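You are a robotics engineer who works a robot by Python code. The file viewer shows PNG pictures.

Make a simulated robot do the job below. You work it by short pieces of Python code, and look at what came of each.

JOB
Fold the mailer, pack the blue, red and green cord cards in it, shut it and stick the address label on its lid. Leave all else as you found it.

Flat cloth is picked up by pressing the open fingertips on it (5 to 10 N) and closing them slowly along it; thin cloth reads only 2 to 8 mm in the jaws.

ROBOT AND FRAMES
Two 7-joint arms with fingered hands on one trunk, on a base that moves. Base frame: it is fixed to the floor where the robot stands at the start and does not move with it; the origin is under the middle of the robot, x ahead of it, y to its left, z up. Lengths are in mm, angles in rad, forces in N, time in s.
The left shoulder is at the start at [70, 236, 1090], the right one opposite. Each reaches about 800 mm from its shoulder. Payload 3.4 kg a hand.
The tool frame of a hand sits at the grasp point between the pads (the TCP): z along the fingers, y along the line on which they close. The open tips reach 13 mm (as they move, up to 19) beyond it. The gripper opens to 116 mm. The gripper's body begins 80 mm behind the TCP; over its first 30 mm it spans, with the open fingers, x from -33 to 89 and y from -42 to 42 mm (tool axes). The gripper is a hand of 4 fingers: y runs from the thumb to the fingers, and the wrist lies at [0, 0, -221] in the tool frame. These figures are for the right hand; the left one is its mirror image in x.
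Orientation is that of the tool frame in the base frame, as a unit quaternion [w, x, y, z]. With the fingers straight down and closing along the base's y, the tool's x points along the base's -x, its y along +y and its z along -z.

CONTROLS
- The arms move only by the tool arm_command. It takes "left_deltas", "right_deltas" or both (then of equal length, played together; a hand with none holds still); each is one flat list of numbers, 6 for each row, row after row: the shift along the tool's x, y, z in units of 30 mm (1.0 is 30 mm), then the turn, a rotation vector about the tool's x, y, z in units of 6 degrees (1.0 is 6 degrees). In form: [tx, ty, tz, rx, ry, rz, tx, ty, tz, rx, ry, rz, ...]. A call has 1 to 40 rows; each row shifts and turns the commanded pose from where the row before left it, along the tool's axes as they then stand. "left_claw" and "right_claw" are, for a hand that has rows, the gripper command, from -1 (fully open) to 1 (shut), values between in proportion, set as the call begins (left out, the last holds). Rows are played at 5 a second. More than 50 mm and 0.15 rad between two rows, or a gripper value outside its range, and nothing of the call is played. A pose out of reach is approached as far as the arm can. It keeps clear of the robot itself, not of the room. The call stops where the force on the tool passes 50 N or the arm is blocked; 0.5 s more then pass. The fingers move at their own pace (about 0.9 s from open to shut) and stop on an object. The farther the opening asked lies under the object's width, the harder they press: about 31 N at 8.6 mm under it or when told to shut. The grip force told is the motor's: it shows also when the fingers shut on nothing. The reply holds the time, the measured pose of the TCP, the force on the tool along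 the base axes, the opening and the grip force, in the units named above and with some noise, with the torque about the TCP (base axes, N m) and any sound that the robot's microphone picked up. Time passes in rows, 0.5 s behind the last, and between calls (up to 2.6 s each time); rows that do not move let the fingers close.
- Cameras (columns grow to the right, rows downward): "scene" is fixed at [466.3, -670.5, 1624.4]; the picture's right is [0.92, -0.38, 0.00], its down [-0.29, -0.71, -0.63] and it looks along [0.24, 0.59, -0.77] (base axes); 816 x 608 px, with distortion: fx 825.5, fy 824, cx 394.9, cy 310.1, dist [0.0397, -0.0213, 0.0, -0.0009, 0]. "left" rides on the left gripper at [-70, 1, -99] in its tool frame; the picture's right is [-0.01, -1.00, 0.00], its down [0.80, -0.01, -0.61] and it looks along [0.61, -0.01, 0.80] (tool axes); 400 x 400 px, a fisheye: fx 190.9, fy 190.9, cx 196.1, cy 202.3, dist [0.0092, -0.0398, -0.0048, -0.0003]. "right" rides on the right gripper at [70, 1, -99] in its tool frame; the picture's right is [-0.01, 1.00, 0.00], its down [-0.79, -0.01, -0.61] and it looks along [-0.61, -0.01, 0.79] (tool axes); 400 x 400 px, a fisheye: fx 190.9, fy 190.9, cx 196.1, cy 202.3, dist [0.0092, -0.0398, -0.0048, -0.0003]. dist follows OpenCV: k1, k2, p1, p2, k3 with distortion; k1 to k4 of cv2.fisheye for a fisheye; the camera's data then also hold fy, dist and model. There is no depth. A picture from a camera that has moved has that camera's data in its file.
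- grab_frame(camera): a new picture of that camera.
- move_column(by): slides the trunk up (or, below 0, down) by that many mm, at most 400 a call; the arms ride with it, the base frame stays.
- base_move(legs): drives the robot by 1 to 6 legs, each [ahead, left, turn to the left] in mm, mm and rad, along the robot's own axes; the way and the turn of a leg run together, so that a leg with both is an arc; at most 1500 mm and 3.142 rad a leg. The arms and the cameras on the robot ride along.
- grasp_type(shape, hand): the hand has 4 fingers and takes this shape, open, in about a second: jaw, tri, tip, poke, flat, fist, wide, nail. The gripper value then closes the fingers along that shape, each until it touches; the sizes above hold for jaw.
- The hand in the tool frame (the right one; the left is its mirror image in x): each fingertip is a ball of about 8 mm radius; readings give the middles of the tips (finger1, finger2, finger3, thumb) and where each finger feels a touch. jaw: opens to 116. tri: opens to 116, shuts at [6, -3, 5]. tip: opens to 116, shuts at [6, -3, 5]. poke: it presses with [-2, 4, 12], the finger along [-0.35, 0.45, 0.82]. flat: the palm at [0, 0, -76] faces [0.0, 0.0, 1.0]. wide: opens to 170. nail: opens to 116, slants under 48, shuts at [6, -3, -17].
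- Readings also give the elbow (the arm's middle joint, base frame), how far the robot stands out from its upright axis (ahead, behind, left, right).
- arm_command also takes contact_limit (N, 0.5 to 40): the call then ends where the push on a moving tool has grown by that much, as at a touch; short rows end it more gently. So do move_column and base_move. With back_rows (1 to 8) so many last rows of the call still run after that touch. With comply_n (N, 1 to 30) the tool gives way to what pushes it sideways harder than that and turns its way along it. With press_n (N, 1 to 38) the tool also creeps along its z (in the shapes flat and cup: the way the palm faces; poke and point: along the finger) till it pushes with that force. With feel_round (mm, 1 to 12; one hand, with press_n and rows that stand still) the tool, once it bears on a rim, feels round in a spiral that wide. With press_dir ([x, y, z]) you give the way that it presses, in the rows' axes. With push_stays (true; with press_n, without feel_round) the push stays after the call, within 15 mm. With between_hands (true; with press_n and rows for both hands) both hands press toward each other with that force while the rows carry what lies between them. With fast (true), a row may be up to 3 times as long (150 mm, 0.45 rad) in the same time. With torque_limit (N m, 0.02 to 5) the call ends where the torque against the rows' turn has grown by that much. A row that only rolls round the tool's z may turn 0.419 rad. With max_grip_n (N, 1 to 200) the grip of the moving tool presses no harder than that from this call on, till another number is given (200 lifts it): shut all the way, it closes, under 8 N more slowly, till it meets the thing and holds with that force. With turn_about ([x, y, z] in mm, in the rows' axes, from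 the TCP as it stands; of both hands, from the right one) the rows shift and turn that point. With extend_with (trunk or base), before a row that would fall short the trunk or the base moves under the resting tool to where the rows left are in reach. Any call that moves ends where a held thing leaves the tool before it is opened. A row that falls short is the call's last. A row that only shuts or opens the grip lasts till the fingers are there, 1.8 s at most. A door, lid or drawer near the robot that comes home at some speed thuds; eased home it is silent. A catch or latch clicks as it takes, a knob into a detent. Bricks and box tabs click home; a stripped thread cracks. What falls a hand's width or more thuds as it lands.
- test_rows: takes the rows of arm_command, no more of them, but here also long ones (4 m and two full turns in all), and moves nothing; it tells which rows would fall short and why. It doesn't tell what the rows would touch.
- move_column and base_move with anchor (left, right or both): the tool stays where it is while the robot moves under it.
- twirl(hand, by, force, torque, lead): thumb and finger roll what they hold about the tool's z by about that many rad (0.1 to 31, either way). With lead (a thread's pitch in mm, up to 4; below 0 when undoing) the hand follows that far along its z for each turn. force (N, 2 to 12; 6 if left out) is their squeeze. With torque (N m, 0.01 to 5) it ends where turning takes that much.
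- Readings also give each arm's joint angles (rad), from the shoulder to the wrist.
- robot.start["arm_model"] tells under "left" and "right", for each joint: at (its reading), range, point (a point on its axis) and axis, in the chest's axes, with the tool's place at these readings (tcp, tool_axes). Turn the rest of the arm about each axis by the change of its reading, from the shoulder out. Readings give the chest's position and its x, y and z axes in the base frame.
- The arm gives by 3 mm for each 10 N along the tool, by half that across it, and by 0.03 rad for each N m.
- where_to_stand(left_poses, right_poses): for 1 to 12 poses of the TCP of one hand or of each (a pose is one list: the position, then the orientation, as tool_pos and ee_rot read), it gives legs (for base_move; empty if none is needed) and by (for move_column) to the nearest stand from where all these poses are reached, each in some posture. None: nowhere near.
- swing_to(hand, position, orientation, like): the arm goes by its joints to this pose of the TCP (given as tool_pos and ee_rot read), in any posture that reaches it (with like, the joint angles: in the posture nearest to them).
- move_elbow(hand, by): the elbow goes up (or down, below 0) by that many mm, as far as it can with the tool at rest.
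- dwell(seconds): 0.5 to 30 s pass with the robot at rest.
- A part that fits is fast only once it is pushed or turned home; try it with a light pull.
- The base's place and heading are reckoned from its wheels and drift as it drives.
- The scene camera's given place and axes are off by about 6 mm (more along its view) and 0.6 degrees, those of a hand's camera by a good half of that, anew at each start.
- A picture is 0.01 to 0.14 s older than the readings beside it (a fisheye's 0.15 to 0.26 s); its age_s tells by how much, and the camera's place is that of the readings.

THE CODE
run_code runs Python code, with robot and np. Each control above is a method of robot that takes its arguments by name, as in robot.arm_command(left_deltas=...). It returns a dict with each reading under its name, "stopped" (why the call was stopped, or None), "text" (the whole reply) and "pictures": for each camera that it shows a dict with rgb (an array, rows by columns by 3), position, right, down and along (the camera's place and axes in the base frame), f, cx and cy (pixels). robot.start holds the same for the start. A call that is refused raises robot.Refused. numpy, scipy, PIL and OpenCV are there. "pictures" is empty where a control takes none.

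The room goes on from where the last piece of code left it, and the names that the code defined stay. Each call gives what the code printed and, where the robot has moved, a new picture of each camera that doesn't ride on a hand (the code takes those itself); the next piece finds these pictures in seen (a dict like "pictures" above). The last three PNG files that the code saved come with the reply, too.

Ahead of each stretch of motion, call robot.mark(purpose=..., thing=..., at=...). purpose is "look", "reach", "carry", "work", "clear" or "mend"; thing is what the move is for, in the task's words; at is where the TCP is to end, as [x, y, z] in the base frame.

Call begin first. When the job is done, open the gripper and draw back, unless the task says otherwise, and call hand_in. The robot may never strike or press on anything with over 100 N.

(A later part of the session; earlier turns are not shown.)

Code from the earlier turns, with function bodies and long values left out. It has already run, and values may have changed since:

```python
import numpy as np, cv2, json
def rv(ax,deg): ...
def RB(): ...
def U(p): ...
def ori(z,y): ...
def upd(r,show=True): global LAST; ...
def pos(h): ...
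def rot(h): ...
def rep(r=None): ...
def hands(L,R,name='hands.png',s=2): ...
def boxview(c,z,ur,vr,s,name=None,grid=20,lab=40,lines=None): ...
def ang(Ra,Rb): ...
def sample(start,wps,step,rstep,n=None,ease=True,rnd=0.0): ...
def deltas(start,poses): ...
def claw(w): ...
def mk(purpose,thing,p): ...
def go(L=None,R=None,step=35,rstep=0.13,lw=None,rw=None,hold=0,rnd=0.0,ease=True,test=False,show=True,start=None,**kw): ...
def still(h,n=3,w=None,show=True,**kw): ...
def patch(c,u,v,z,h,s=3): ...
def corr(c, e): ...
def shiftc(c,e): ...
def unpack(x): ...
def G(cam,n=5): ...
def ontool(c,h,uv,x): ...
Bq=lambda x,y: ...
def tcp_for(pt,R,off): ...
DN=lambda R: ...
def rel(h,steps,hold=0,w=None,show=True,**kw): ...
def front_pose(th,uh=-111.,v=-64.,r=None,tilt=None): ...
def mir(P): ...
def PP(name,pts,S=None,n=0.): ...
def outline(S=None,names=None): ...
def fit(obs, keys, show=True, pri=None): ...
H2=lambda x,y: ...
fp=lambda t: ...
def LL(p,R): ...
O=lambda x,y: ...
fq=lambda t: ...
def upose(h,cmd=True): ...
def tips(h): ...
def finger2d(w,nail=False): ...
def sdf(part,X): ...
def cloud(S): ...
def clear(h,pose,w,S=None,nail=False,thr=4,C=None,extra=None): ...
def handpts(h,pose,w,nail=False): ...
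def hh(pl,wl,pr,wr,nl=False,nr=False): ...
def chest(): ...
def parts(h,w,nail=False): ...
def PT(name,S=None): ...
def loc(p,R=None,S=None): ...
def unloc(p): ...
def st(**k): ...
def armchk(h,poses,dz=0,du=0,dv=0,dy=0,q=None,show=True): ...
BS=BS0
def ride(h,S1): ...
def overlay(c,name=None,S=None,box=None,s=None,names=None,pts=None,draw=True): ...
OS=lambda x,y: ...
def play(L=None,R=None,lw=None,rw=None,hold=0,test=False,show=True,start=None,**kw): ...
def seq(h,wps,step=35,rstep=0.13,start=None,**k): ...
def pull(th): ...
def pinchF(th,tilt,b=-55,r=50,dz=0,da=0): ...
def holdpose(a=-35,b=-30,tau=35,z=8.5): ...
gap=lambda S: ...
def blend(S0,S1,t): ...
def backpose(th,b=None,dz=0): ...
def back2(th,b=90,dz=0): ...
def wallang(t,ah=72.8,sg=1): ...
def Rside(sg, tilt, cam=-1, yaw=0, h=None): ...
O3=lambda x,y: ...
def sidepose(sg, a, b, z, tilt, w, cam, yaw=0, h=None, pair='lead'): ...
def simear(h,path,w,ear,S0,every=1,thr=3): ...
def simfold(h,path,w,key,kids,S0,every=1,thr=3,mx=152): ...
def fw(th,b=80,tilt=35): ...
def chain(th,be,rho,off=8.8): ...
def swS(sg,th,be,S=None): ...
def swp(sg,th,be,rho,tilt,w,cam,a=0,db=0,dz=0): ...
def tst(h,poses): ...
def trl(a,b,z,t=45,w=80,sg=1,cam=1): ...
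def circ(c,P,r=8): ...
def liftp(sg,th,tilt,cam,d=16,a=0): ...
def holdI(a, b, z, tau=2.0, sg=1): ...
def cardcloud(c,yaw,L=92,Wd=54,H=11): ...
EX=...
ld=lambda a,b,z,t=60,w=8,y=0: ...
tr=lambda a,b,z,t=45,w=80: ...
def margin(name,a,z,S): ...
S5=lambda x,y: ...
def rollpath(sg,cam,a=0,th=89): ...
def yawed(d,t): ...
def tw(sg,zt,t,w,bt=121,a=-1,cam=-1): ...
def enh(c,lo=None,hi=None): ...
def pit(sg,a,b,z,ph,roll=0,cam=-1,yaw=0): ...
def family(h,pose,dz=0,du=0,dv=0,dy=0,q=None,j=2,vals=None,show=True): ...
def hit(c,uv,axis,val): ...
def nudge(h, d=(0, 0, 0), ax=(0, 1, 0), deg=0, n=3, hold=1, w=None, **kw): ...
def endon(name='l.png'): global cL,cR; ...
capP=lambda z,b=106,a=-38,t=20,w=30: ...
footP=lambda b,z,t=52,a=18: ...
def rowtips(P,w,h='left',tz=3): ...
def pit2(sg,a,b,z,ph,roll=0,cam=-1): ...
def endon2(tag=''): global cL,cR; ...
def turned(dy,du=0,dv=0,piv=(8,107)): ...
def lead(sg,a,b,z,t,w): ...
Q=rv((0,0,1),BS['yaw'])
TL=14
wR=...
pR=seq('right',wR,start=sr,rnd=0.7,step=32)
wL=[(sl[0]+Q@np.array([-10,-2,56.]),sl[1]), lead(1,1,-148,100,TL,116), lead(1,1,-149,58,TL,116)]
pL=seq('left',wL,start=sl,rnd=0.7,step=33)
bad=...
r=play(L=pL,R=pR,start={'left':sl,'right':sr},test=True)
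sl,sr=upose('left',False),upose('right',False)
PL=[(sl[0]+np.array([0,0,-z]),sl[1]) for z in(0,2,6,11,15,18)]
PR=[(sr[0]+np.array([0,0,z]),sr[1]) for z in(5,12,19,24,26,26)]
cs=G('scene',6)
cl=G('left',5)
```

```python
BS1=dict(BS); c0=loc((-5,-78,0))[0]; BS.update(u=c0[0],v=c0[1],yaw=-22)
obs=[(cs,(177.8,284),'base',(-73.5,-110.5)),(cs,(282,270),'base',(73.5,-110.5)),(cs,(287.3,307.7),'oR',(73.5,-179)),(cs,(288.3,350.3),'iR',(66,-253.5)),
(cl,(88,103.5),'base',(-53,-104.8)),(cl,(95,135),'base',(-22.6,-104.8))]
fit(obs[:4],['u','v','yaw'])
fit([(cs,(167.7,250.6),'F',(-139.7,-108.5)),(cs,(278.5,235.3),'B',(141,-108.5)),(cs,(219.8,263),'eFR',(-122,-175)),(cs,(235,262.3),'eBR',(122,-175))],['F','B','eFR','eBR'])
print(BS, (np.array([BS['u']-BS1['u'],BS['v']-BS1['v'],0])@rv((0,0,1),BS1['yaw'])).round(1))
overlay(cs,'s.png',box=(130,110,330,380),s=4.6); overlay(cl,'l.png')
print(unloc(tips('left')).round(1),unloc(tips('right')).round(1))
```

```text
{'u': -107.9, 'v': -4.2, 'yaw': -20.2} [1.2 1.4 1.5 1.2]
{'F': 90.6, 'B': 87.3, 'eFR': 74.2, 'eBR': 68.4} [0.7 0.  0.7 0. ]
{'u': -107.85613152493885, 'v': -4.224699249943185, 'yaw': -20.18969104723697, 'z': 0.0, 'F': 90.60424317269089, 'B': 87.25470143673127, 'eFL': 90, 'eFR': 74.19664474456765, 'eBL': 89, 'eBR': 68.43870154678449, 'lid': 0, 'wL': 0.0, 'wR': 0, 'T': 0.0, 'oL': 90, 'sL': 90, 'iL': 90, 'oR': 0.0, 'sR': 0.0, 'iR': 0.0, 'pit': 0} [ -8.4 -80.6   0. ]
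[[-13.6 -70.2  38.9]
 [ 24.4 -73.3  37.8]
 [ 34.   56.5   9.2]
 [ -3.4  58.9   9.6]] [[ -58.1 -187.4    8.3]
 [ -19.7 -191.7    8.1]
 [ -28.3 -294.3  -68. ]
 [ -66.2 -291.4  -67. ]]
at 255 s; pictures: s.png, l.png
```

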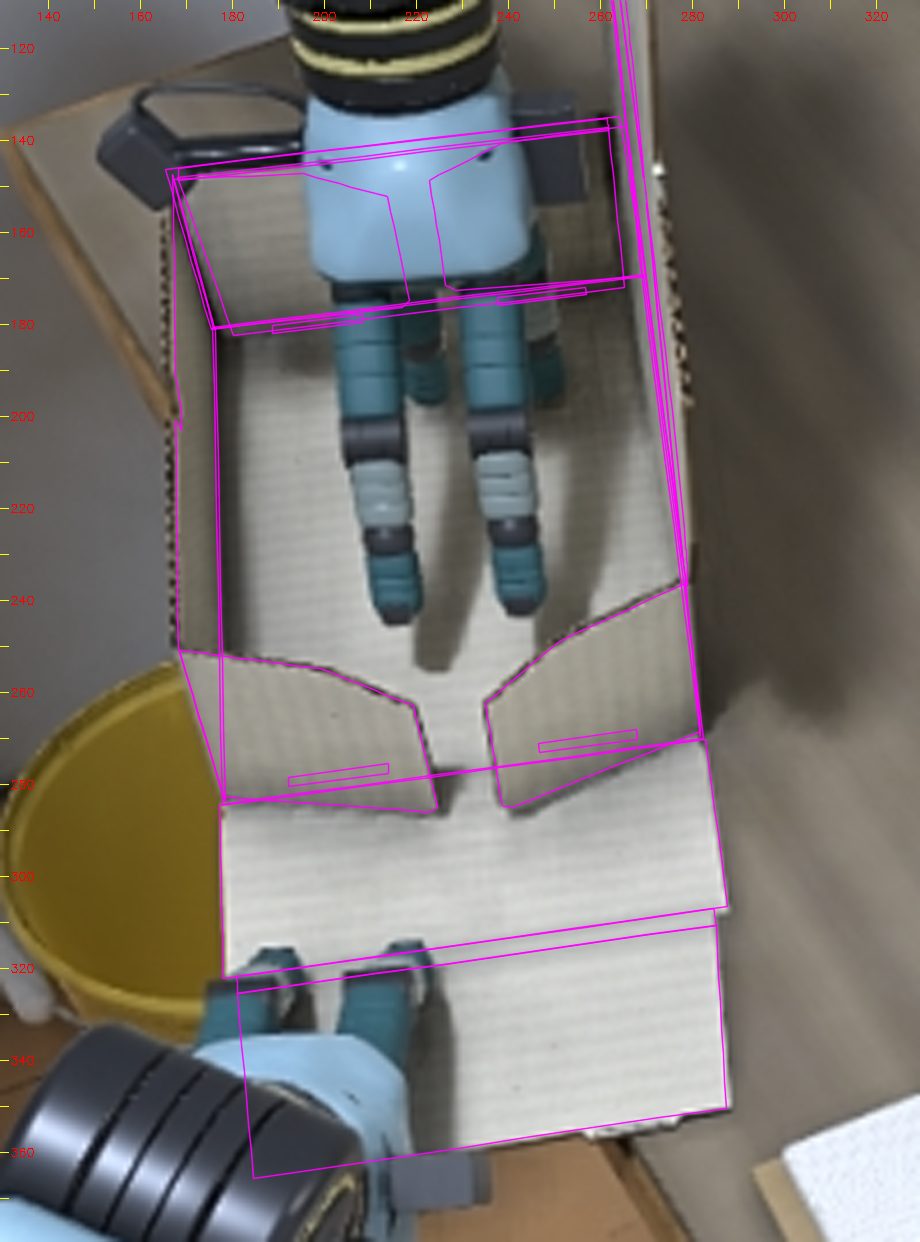

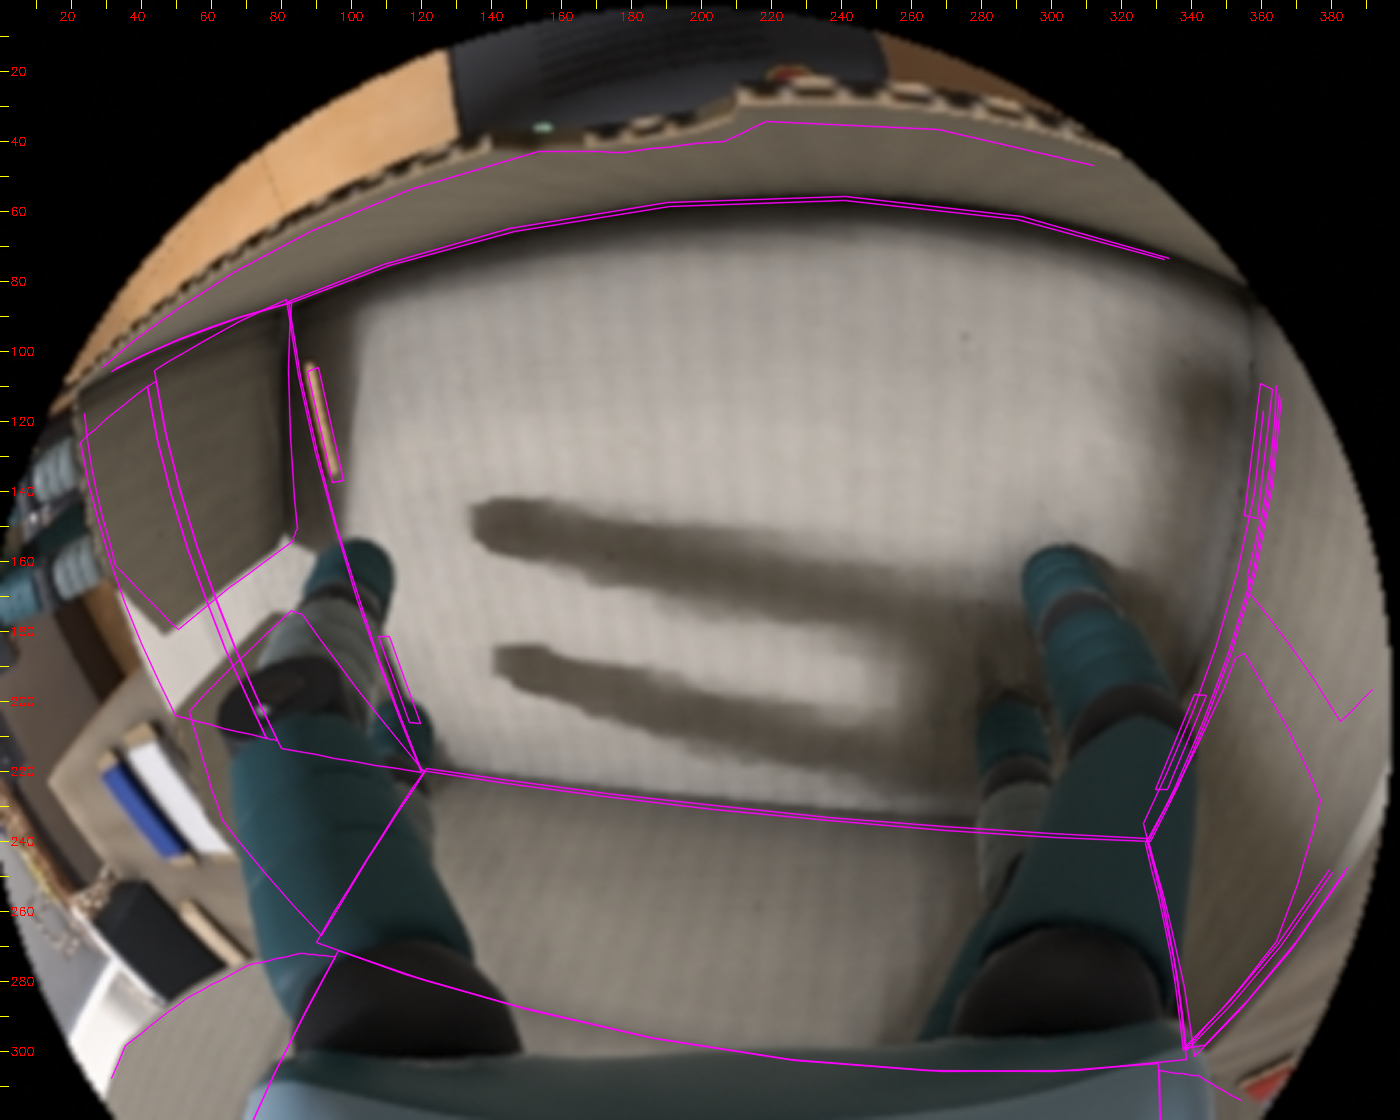

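```python
Q=rv((0,0,1),BS['yaw'])
sl=upose('left'); sr=upose('right')
wR=[(sr[0]+np.array([0,0,26.]),sr[1]), lead(-1,-14,-282,28,36,116), lead(-1,-12,-276,-20,36,116)]
pR=seq('right',wR,start=sr,rnd=0.5,step=22)
wL=[(sl[0]+np.array([0,0,58.]),sl[1]), lead(1,2,-149,96,TL,116), lead(1,2,-149,50,TL,116)]
pL=[sl]*2+seq('left',wL,start=sl,rnd=0.5,step=26)
print(len(pL),len(pR)); bad=False
for i,P in enumerate(pL):
    c=clear('left',P,116,thr=14)[:2]; print(i,unloc(P[0]).round(),c)
for i,P in enumerate(pR):
    c=clear('right',P,116,thr=14,extra=EX)[:2]; print(i,unloc(P[0]).round(),c)
r=play(L=pL,R=pR,start={'left':sl,'right':sr},test=True)
print(finger2d(80,False))
q=armchk('right',[pR[-1]]+[liftp(-1,th,t,-1,a=-12) for th,t in[(0,36),(20,40),(40,42)]]+[swp(-1,62,37,53,29,58,-1),swp(-1,89,65,53,29,58,-1),tw(-1,33,5,36,120.5),pit2(-1,21,108.5,71.5,49,5)])
```

```text
10 9
0 [10. -7. 25.] [(-3.2, 'base', 'f3d'), (-3.2, 'base', 'thd')]
1 [10. -7. 25.] [(-3.2, 'base', 'f3d'), (-3.2, 'base', 'thd')]
2 [10. -7. 38.] [(9.6, 'base', 'f3d'), (9.7, 'base', 'thd')]
3 [10. -7. 64.] []
4 [  9. -15.  82.] []
5 [  7. -39.  84.] []
6 [  4. -65.  85.] []
7 [  2. -83.  77.] []
8 [  2. -84.  52.] [(11.1, 'eBR', 'f2d')]
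9 [  2. -84.  39.] [(5.8, 'eBR', 'f2m'), (5.9, 'eBR', 'f2d')]
0 [ -44. -243.  -15.] [(11.2, 'iR', 'f1d'), (11.2, 'sR', 'f1d')]
1 [ -41. -250.   -1.] []
2 [ -35. -270.   -2.] []
3 [ -29. -291.   -3.] []
4 [ -22. -312.   -5.] []
5 [ -16. -332.   -7.] []
6 [ -13. -336.  -22.] []
7 [ -12. -334.  -44.] []
8 [ -12. -332.  -55.] []
10 rows: ['every row is in reach', 'left fingertips at the last pose, as now bent (base frame): [[522.0, 111.0, 815.0], [559.0, 103.0, 815.0], [587.0, 228.0, 782.0], [550.0, 236.0, 782.0]]', 'right fingertips at the last pose, as now bent (base frame): [[480.0, -15.0, 740.0], [517.0, -24.0, 740.0], [494.0, -127.0, 667.0], [456.0, -119.0, 668.0]]']
(array([ 27., -77.]), array([ 55.02950797, -41.4129703 ]), array([ 52.0334868 , -13.97606345]), array([48.,  5.]))
  e 0.0 [ 0.57  1.4  -1.06  2.05  1.79 -0.84 -1.11] elb [-546. -526.  239.] wr [-279. -434.  124.]
  e 0.0 [ 0.59  1.33 -1.07  2.08  1.69 -0.85 -0.98] elb [-533. -524.  224.] wr [-269. -407.  127.]
  e 0.0 [ 0.63  1.38 -1.02  2.15  1.81 -0.87 -0.98] elb [-539. -527.  239.] wr [-269. -408.  163.]
  e 0.0 [ 0.7   1.35 -0.97  2.21  1.81 -0.92 -0.86] elb [-530. -527.  239.] wr [-262. -388.  199.]
  e 0.0 [ 1.13  0.89 -1.08  2.16  1.56 -1.35 -0.28] elb [-404. -492.  224.] wr [-207. -273.  301.]
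  e 0.0 [ 1.17  0.61 -1.18  2.03  1.41 -1.34 -0.14] elb [-344. -443.  210.] wr [-179. -198.  285.]
  e 0.0 [ 1.3   0.31 -1.39  1.78  1.34 -1.62 -0.05] elb [-291. -378.  225.] wr [-148. -111.  261.]
  e 0.0 [ 1.4   0.28 -1.72  2.19  0.52 -1.81  0.42] elb [-283. -371.  242.] wr [-287.  -67.  216.]
at 255 s; pictures: scene
```

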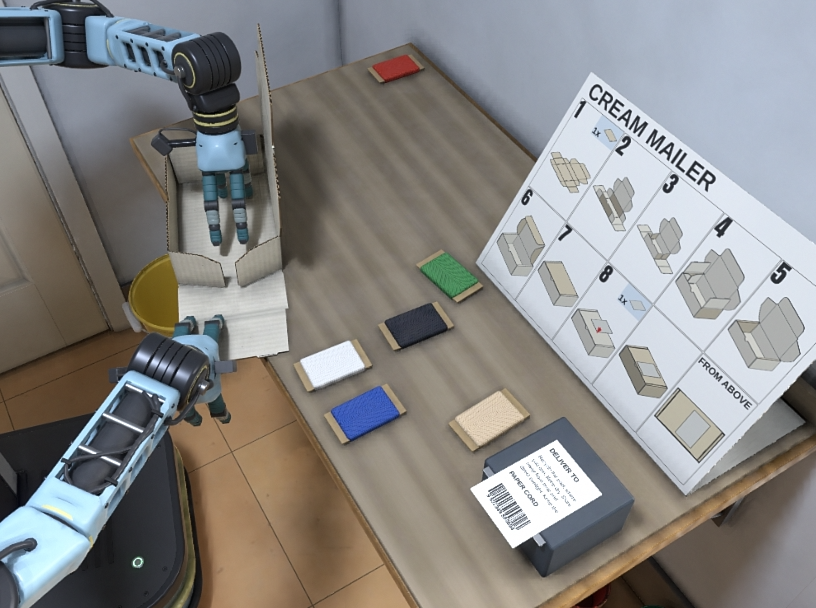

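```python
pL2=pL+[lead(1,2,-149,43,TL,116),lead(1,2,-149,38,TL,116)]
mk('reach','mailer right ears (left hand) and right side panel (right hand)',pR[-1][0])
play(L=pL2,R=pR,start={'left':sl,'right':sr})
cs=G('scene',6); overlay(cs,'s.png',box=(130,110,330,440),s=3.8)
cl=G('left',5); overlay(cl,'l.png'); cr=G('right',5); overlay(cr,'r.png')
print(unloc(tips('left')).round(1),unloc(tips('right')).round(1))
```

```text
t 258.6 stopped: None
  left U [-135.8  -83.    29.8] z [-0.09 -0.23 -0.97] y [-0.34 -0.91  0.24] F [-0.3 -2.2  8. ] w 115.3 g 0.1 elb [-174.  257.  159.]
  right U [-233.3 -314.9  -56.6] z [ 0.2   0.54 -0.82] y [0.29 0.77 0.58] F [ 0.3 -0.2 -1.5] w 114.7 g 0.0 elb [-542. -527.  238.]
  | left_touch: [-, -, [19.3, -67.3, 10.9], [-17.9, -73.6, 10.7]]
  | left joints allow a turn about the tool's z of: [5.76, -0.524]
  | right joints allow a turn about the tool's z of: [4.014, -1.92]
[[ -18.  -148.9   41.8]
 [  20.1 -149.3   40.6]
 [  20.6  -20.4    9.4]
 [ -16.9  -19.9    8.1]] [[ -28.9 -277.6  -21.9]
 [   8.7 -277.3  -22.4]
 [   8.4 -385.9  -98.7]
 [ -29.6 -386.   -97.6]]
at 259 s; pictures: scene, s.png, l.png, r.png
```

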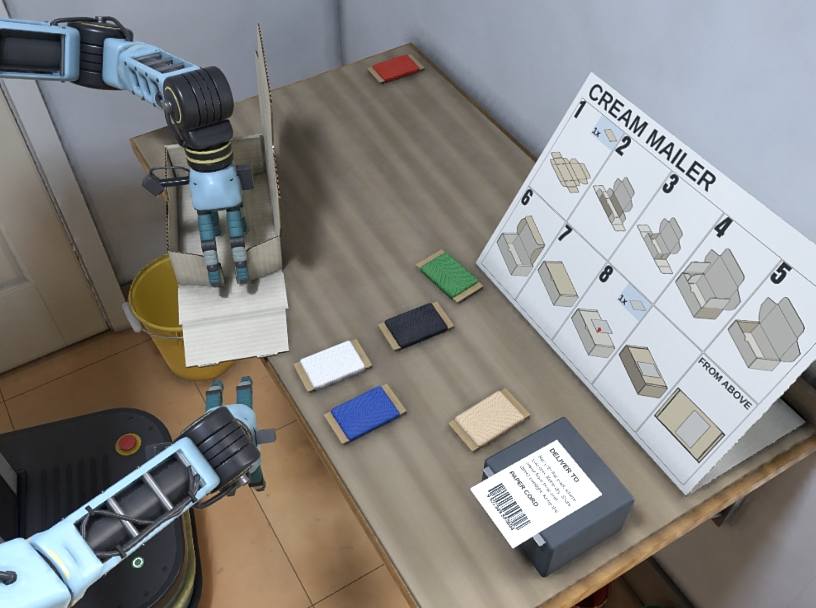

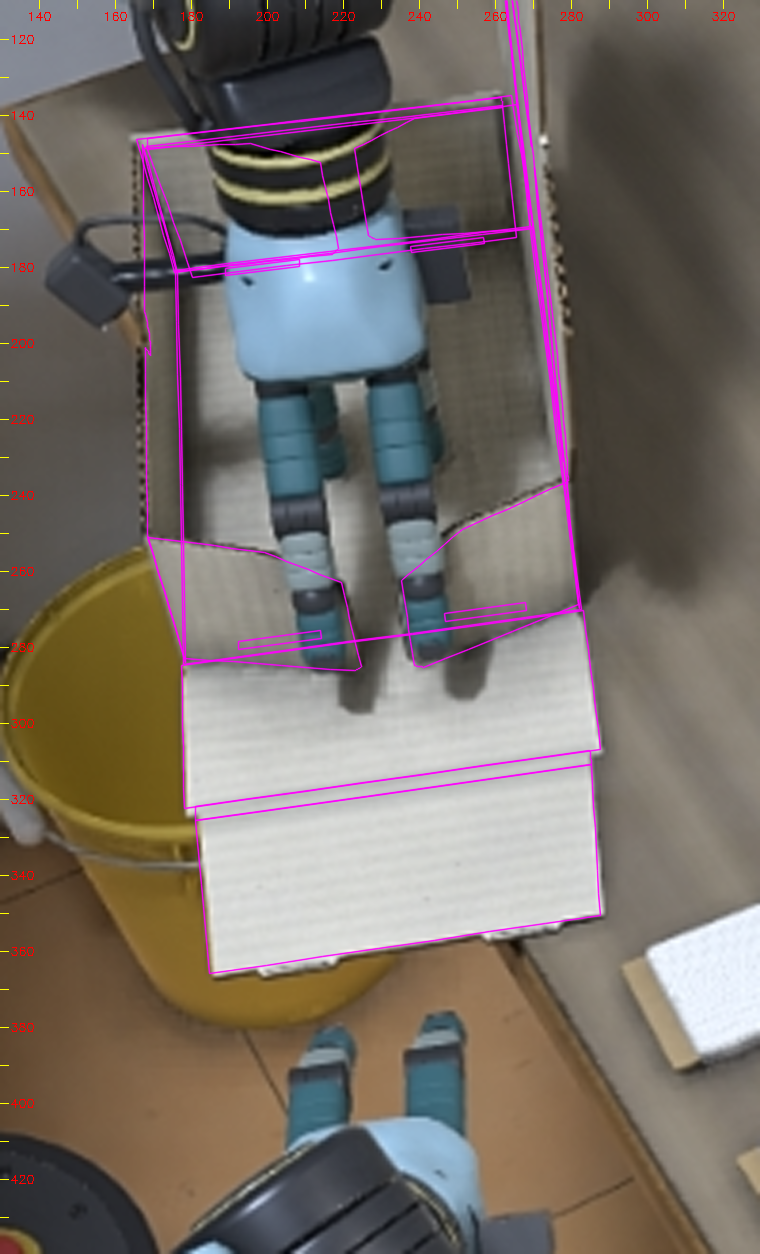

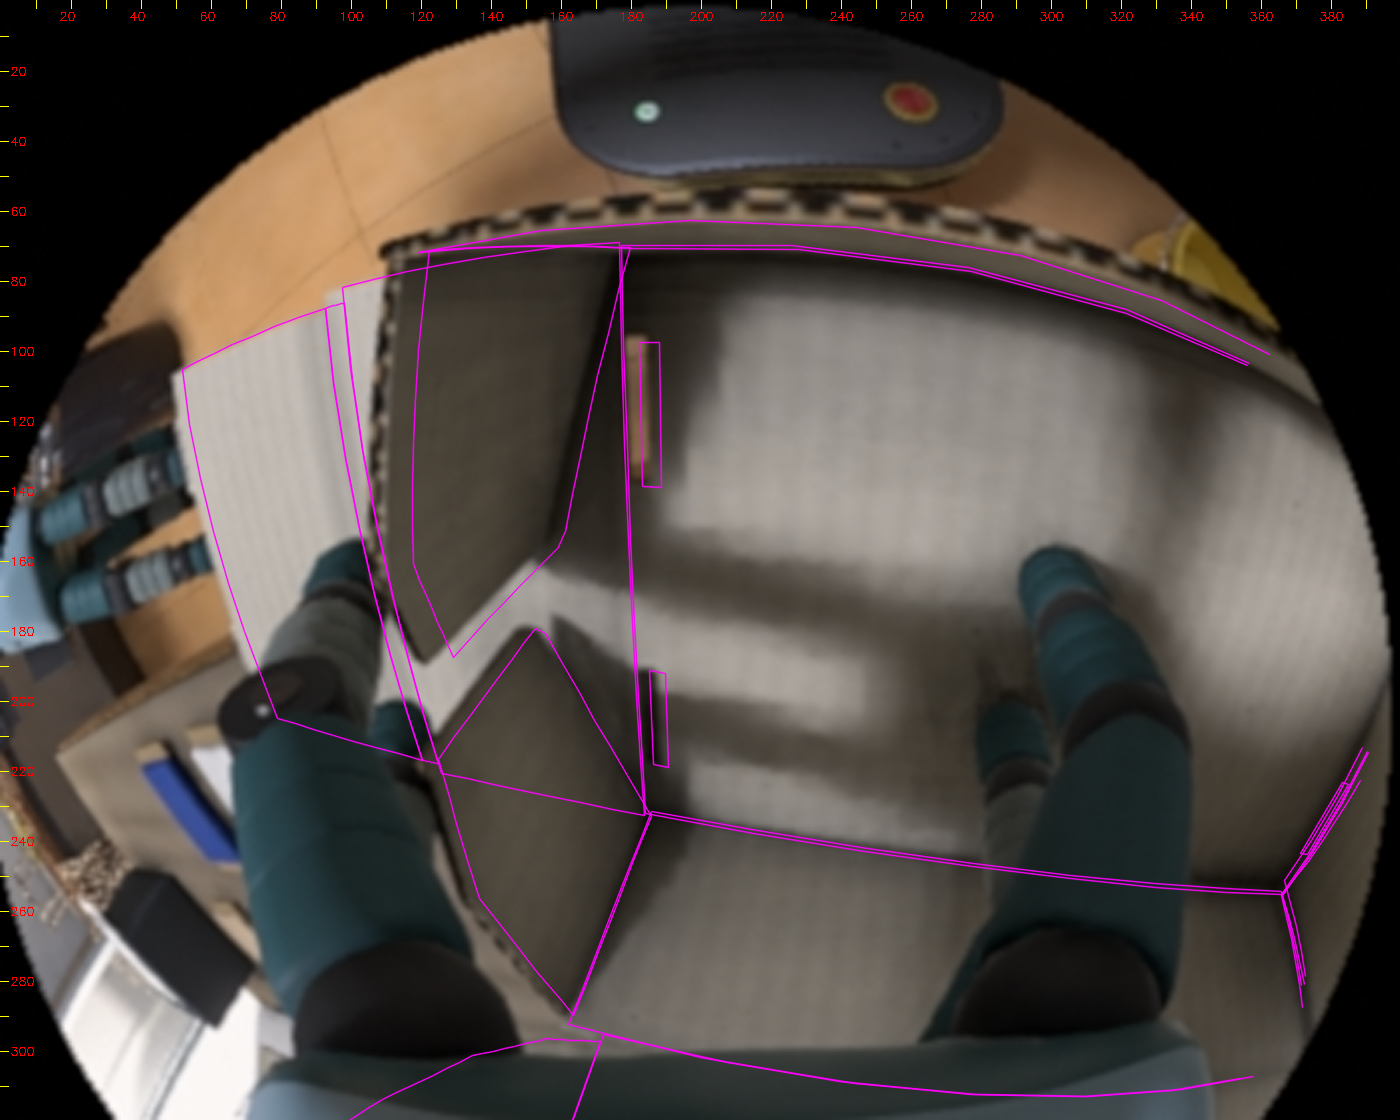

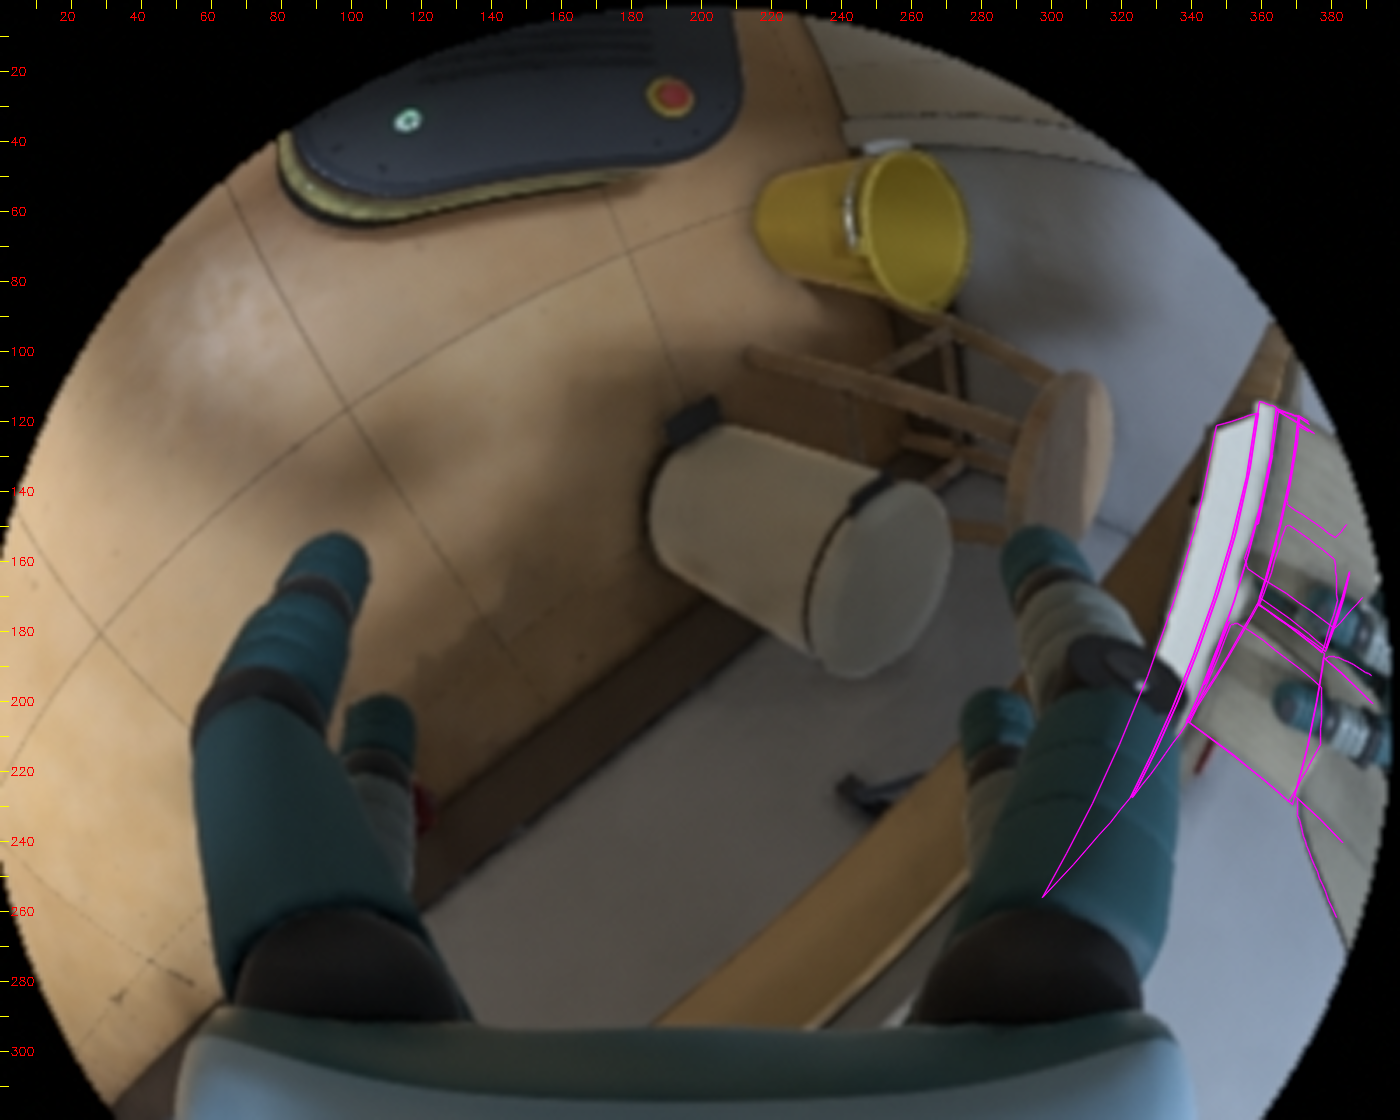

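```python
sl=upose('left'); sr=upose('right',False)
PLh=sidepose(1,2,-20.3,5.0,19.5,78,-1,pair='trail')
pL=sample(sl,[PLh],35,.13,n=3,ease=False)[0]
pR=sample(sr,[lead(-1,-12,-257,-20,36,116)],35,.13,n=3,ease=False)[0]
mk('work','mailer right ears (hold them in)',PLh[0])
play(L=pL,R=pR,lw=78,hold=2,start={'left':sl,'right':sr})
cs=G('scene',6); overlay(cs,'s.png',S=st(eFR=96,eBR=96),box=(130,110,330,440),s=3.8)
cl=G('left',5); overlay(cl,'l.png',S=st(eFR=96,eBR=96))
print(unloc(tips('left')).round(1),unloc(tips('right')).round(1))
```

```text
t 260.5 stopped: stopped in row 5 (left hand): the held thing left the tool; the commanded pose is now the measured one
  left U [-126.1  -65.7   29. ] z [-0.12 -0.31 -0.94] y [-0.33 -0.88  0.33] F [-1.1 -3.4 14.3] w 70.2 g 0.0 elb [-184.  288.  156.]
  right U [-228.4 -293.7  -52.1] z [ 0.2   0.56 -0.81] y [0.28 0.76 0.59] F [0.  0.2 0.7] w 114.7 g 0.1 elb [-533. -528.  230.]
  | left_mean force: [-0.66, 1.76, 7.27]
  | left_touch: [-, -, [18.7, -45.7, 12.7], [-18.2, -45.1, 12.6]]
  | right_mean force: [-0.07, 0.4, 0.13]
  | left joints allow a turn about the tool's z of: [5.585, -0.524]
  | right joints allow a turn about the tool's z of: [4.014, -1.92]
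  | stopped in row 5 (left hand): the held thing left the tool; the commanded pose is now the measured one
[[ -15.1 -108.3   39.8]
 [  23.6 -108.9   39.2]
 [  23.5  -27.5   10.7]
 [ -14.9  -27.    10.7]] [[ -32.2 -256.8  -16.3]
 [   5.4 -256.1  -16.8]
 [   6.2 -363.3  -95.1]
 [ -31.8 -363.8  -94. ]]
at 261 s; pictures: scene, s.png, l.png
```

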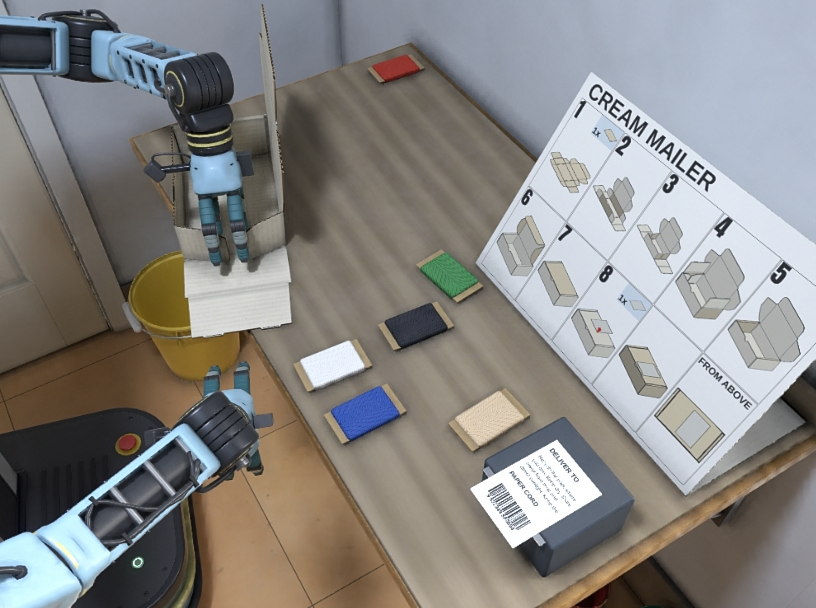

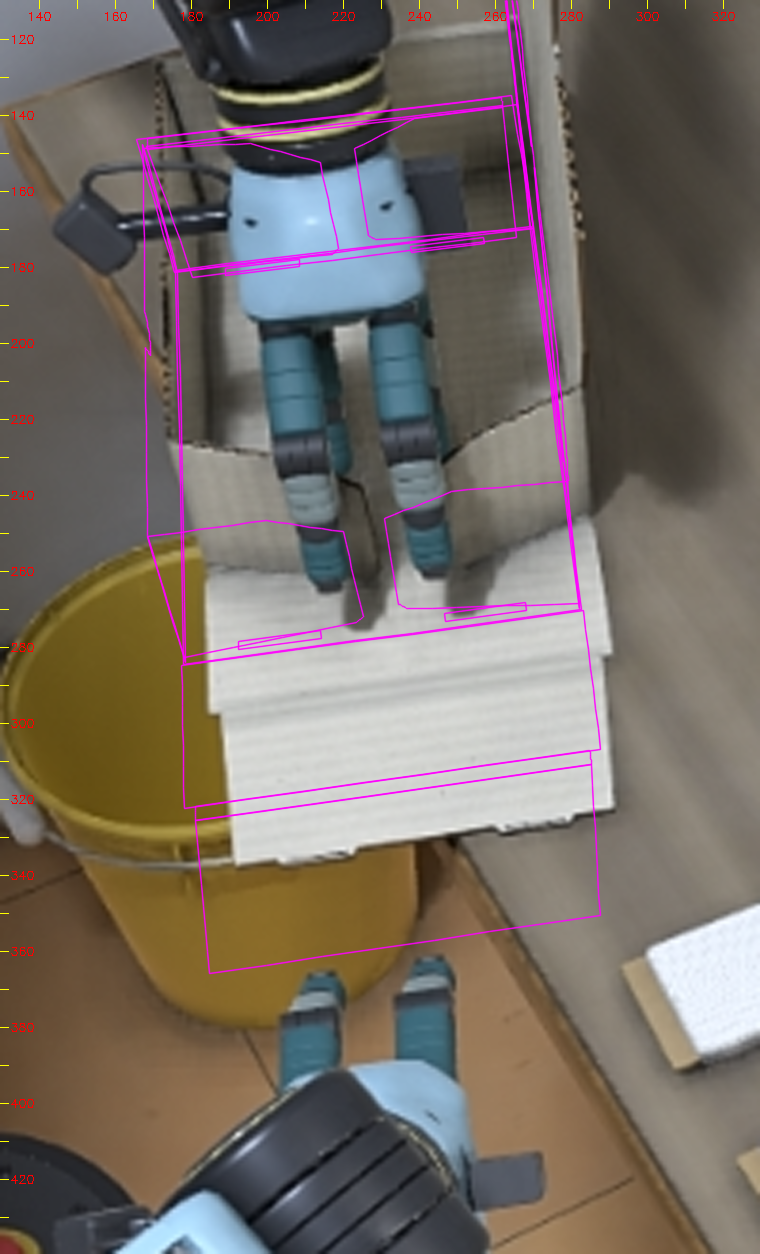

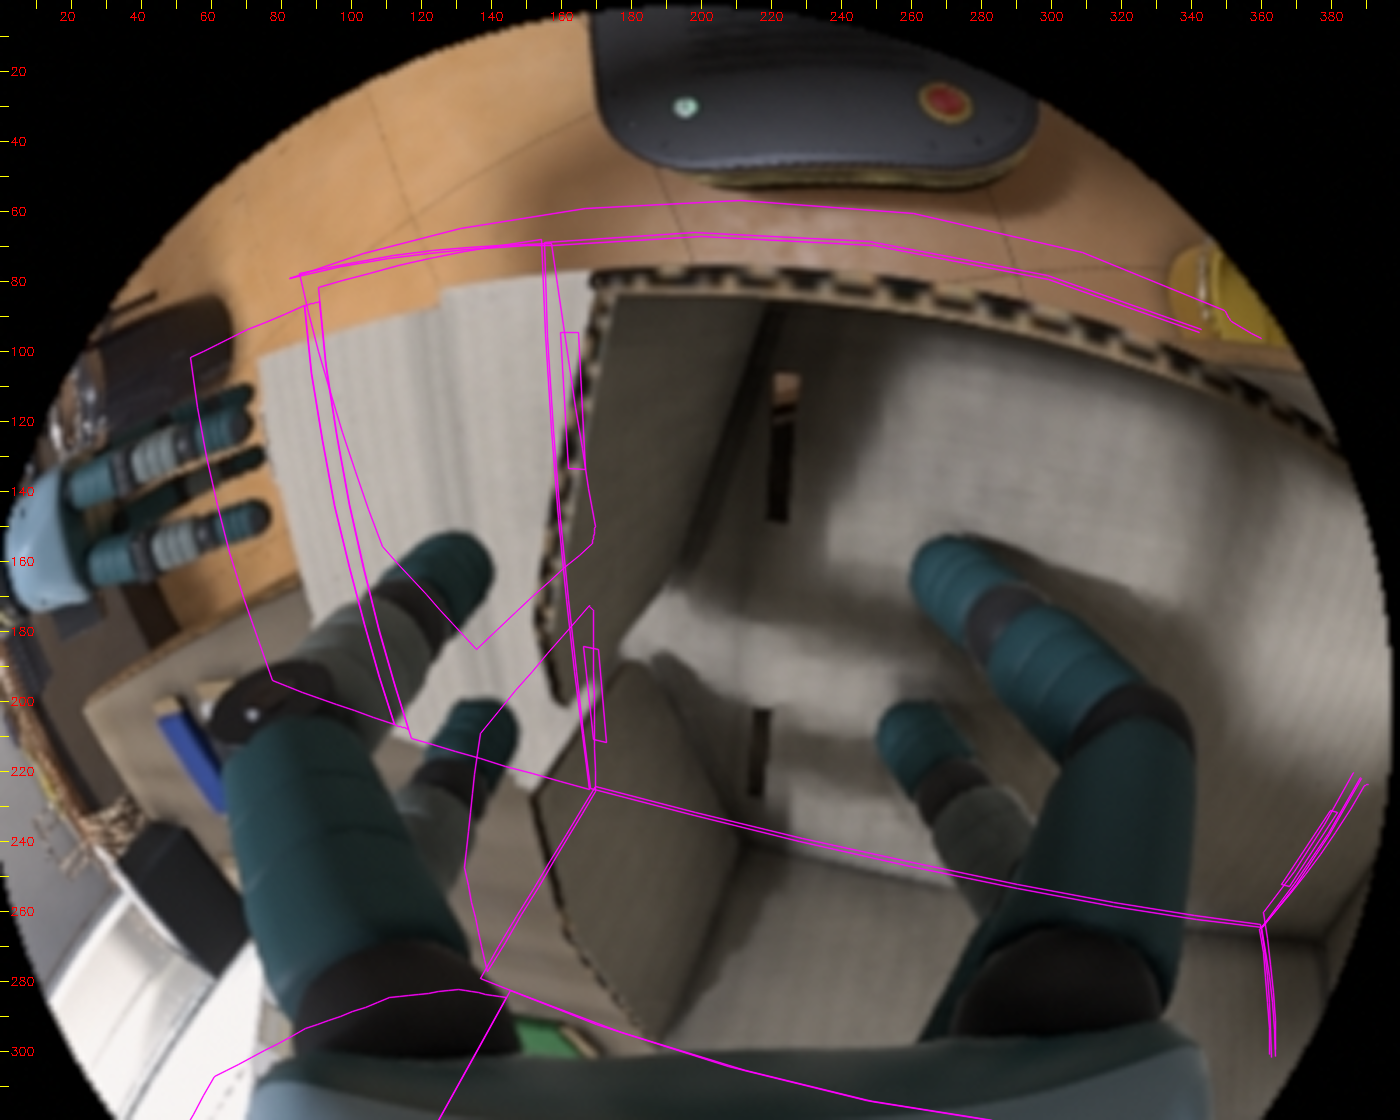

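```python
def refit(c,pts,guess=None):
    if guess is not None:
        c0=loc(guess)[0]; BS.update(u=c0[0],v=c0[1])
    fit([(c,q,n,ab) for q,n,ab in pts],['u','v','yaw'])
refit(cs,[((184.3,258.7),'base',(-73.5,-110.5)),((285,245.5),'base',(73.5,-110.5)),((290.6,282),'oR',(73.5,-179)),((291.3,322.3),'iR',(66,-253.5)),((191,337),'iR',(-66,-253.5))],(0,45,0))
print(unloc(tips('left')).round(1),unloc(tips('right')).round(1))
mk('work','mailer right ears (hold them in)',upose('left')[0])
rel('left',[(0,0,-4),(0,0,-2.5)],hold=2,w=60)
cs=G('scene',5); overlay(cs,'s.png',box=(130,110,330,400),s=4)
cl=G('left',4); overlay(cl,'l.png')
print(unloc(tips('left')).round(1))
```

```text
{'u': -83.1, 'v': 36.3, 'yaw': -20.3} [2.1 2.  1.8 0.8 0.6]
[[ -24.1 -154.8   39.8]
 [  14.6 -155.4   39.2]
 [  14.4  -74.    10.7]
 [ -24.   -73.6   10.7]] [[ -41.1 -303.4  -16.3]
 [  -3.5 -302.6  -16.8]
 [  -2.5 -409.8  -95.1]
 [ -40.5 -410.4  -94. ]]
t 262.2 stopped: None
  left U [-124.4  -65.1   19.7] z [-0.12 -0.31 -0.94] y [-0.32 -0.89  0.33] F [0.  0.8 5.8] w 30.6 g 2.9 elb [-189.  289.  157.]
  right U [-227.6 -293.1  -51.5] z [ 0.2   0.55 -0.81] y [0.28 0.76 0.59] F [0.2 0.2 0.3] w 114.7 g 0.0 elb [-533. -528.  230.]
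  | left_mean force: [0.27, 4.45, 13.75]
  | left_touch: [-, -, -, [-17.5, -20.9, 11.8]]
  | right_mean force: [-0.18, 0.09, 0.07]
  | left joints allow a turn about the tool's z of: [5.585, -0.524]
[[ -22.5 -129.    22.8]
 [  15.1 -129.    23.6]
 [  15.5  -93.7   11.9]
 [ -23.1  -92.1   10.5]]
at 263 s; pictures: scene, s.png, l.png
```

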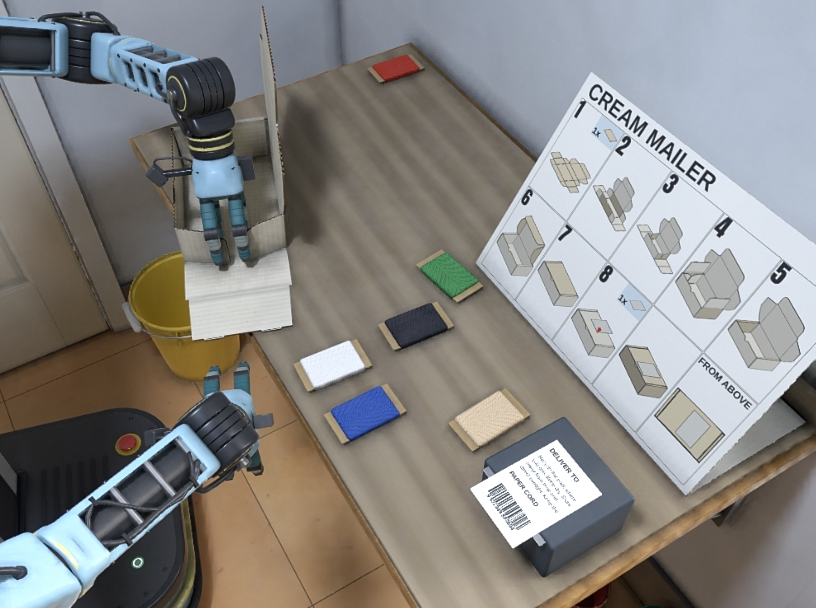

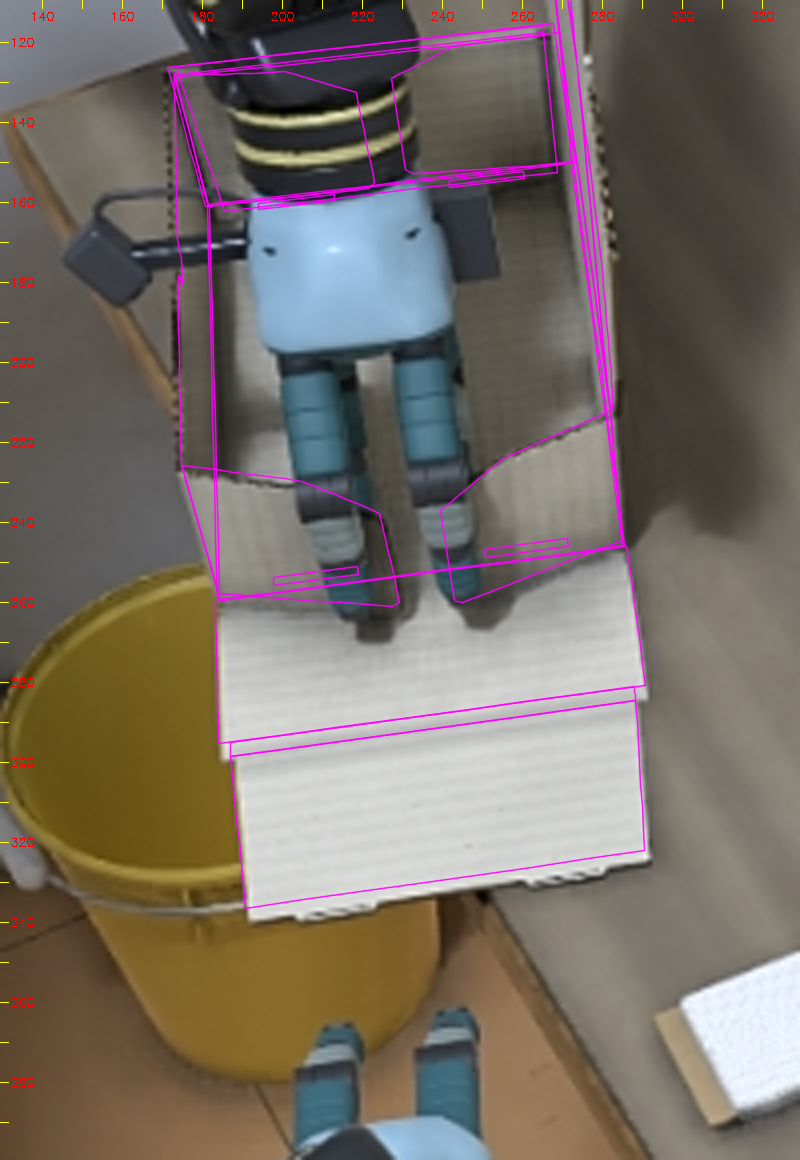

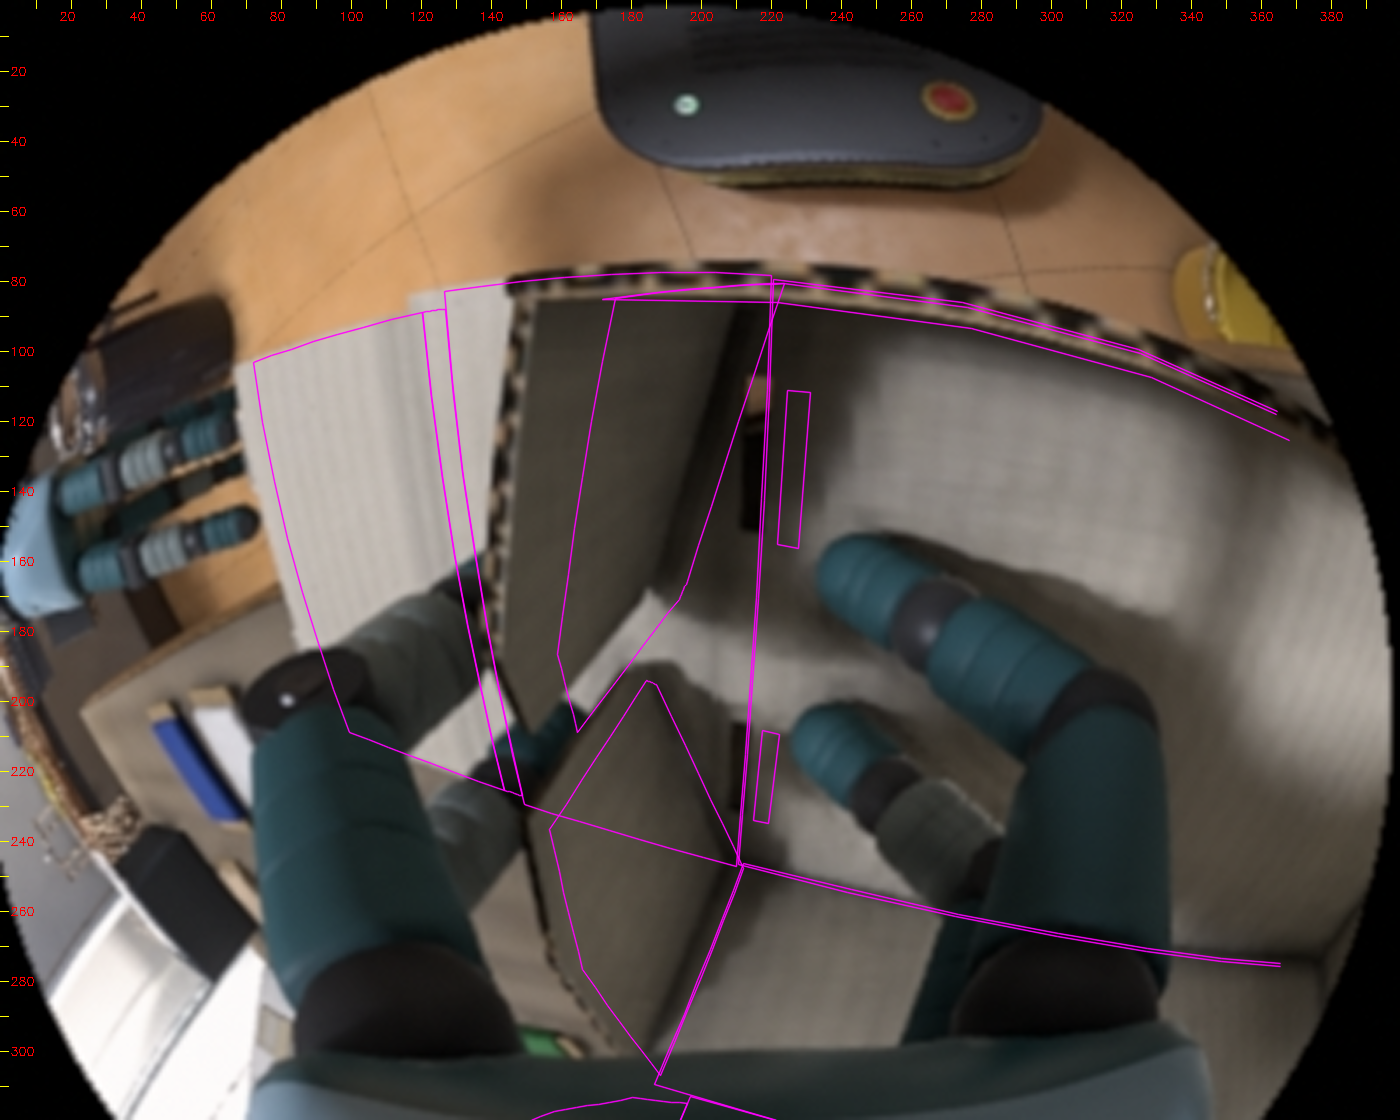

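```python
upd(robot.dwell(seconds=0.5))
cs=G('scene',5); cl=G('left',4)
overlay(cs,'s.png',box=(150,190,320,360),s=6,draw=False); overlay(cl,'l.png',draw=False)
print(unloc(tips('left')).round(1),unloc(pos_:=upose('left',False)[0]).round(1))
```

```text
t 263.2 stopped: None
  left U [-126.3  -65.4   23.3] z [-0.11 -0.31 -0.94] y [-0.32 -0.89  0.33] F [-2.  -2.3 15.4] w 49.3 g 1.1 elb [-186.  288.  156.]
  right U [-228.  -293.5  -51.7] z [ 0.2   0.55 -0.81] y [0.28 0.76 0.59] F [-0.5  0.2 -0.4] w 114.7 g 0.0 elb [-533. -528.  230.]
  | left_mean force: [-0.86, -3.23, 14.46]
  | left_touch: [-, -, [18.0, -30.0, 11.8], [-18.0, -31.6, 11.9]]
  | right_mean force: [0.05, -0.12, -0.01]
[[ -24.4 -146.    31.4]
 [  14.7 -145.7   31.4]
 [  13.7  -84.2   10.9]
 [ -24.7  -83.3   11.3]] [  -5.2 -110.3   23.3]
at 263 s; pictures: scene, s.png, l.png
```

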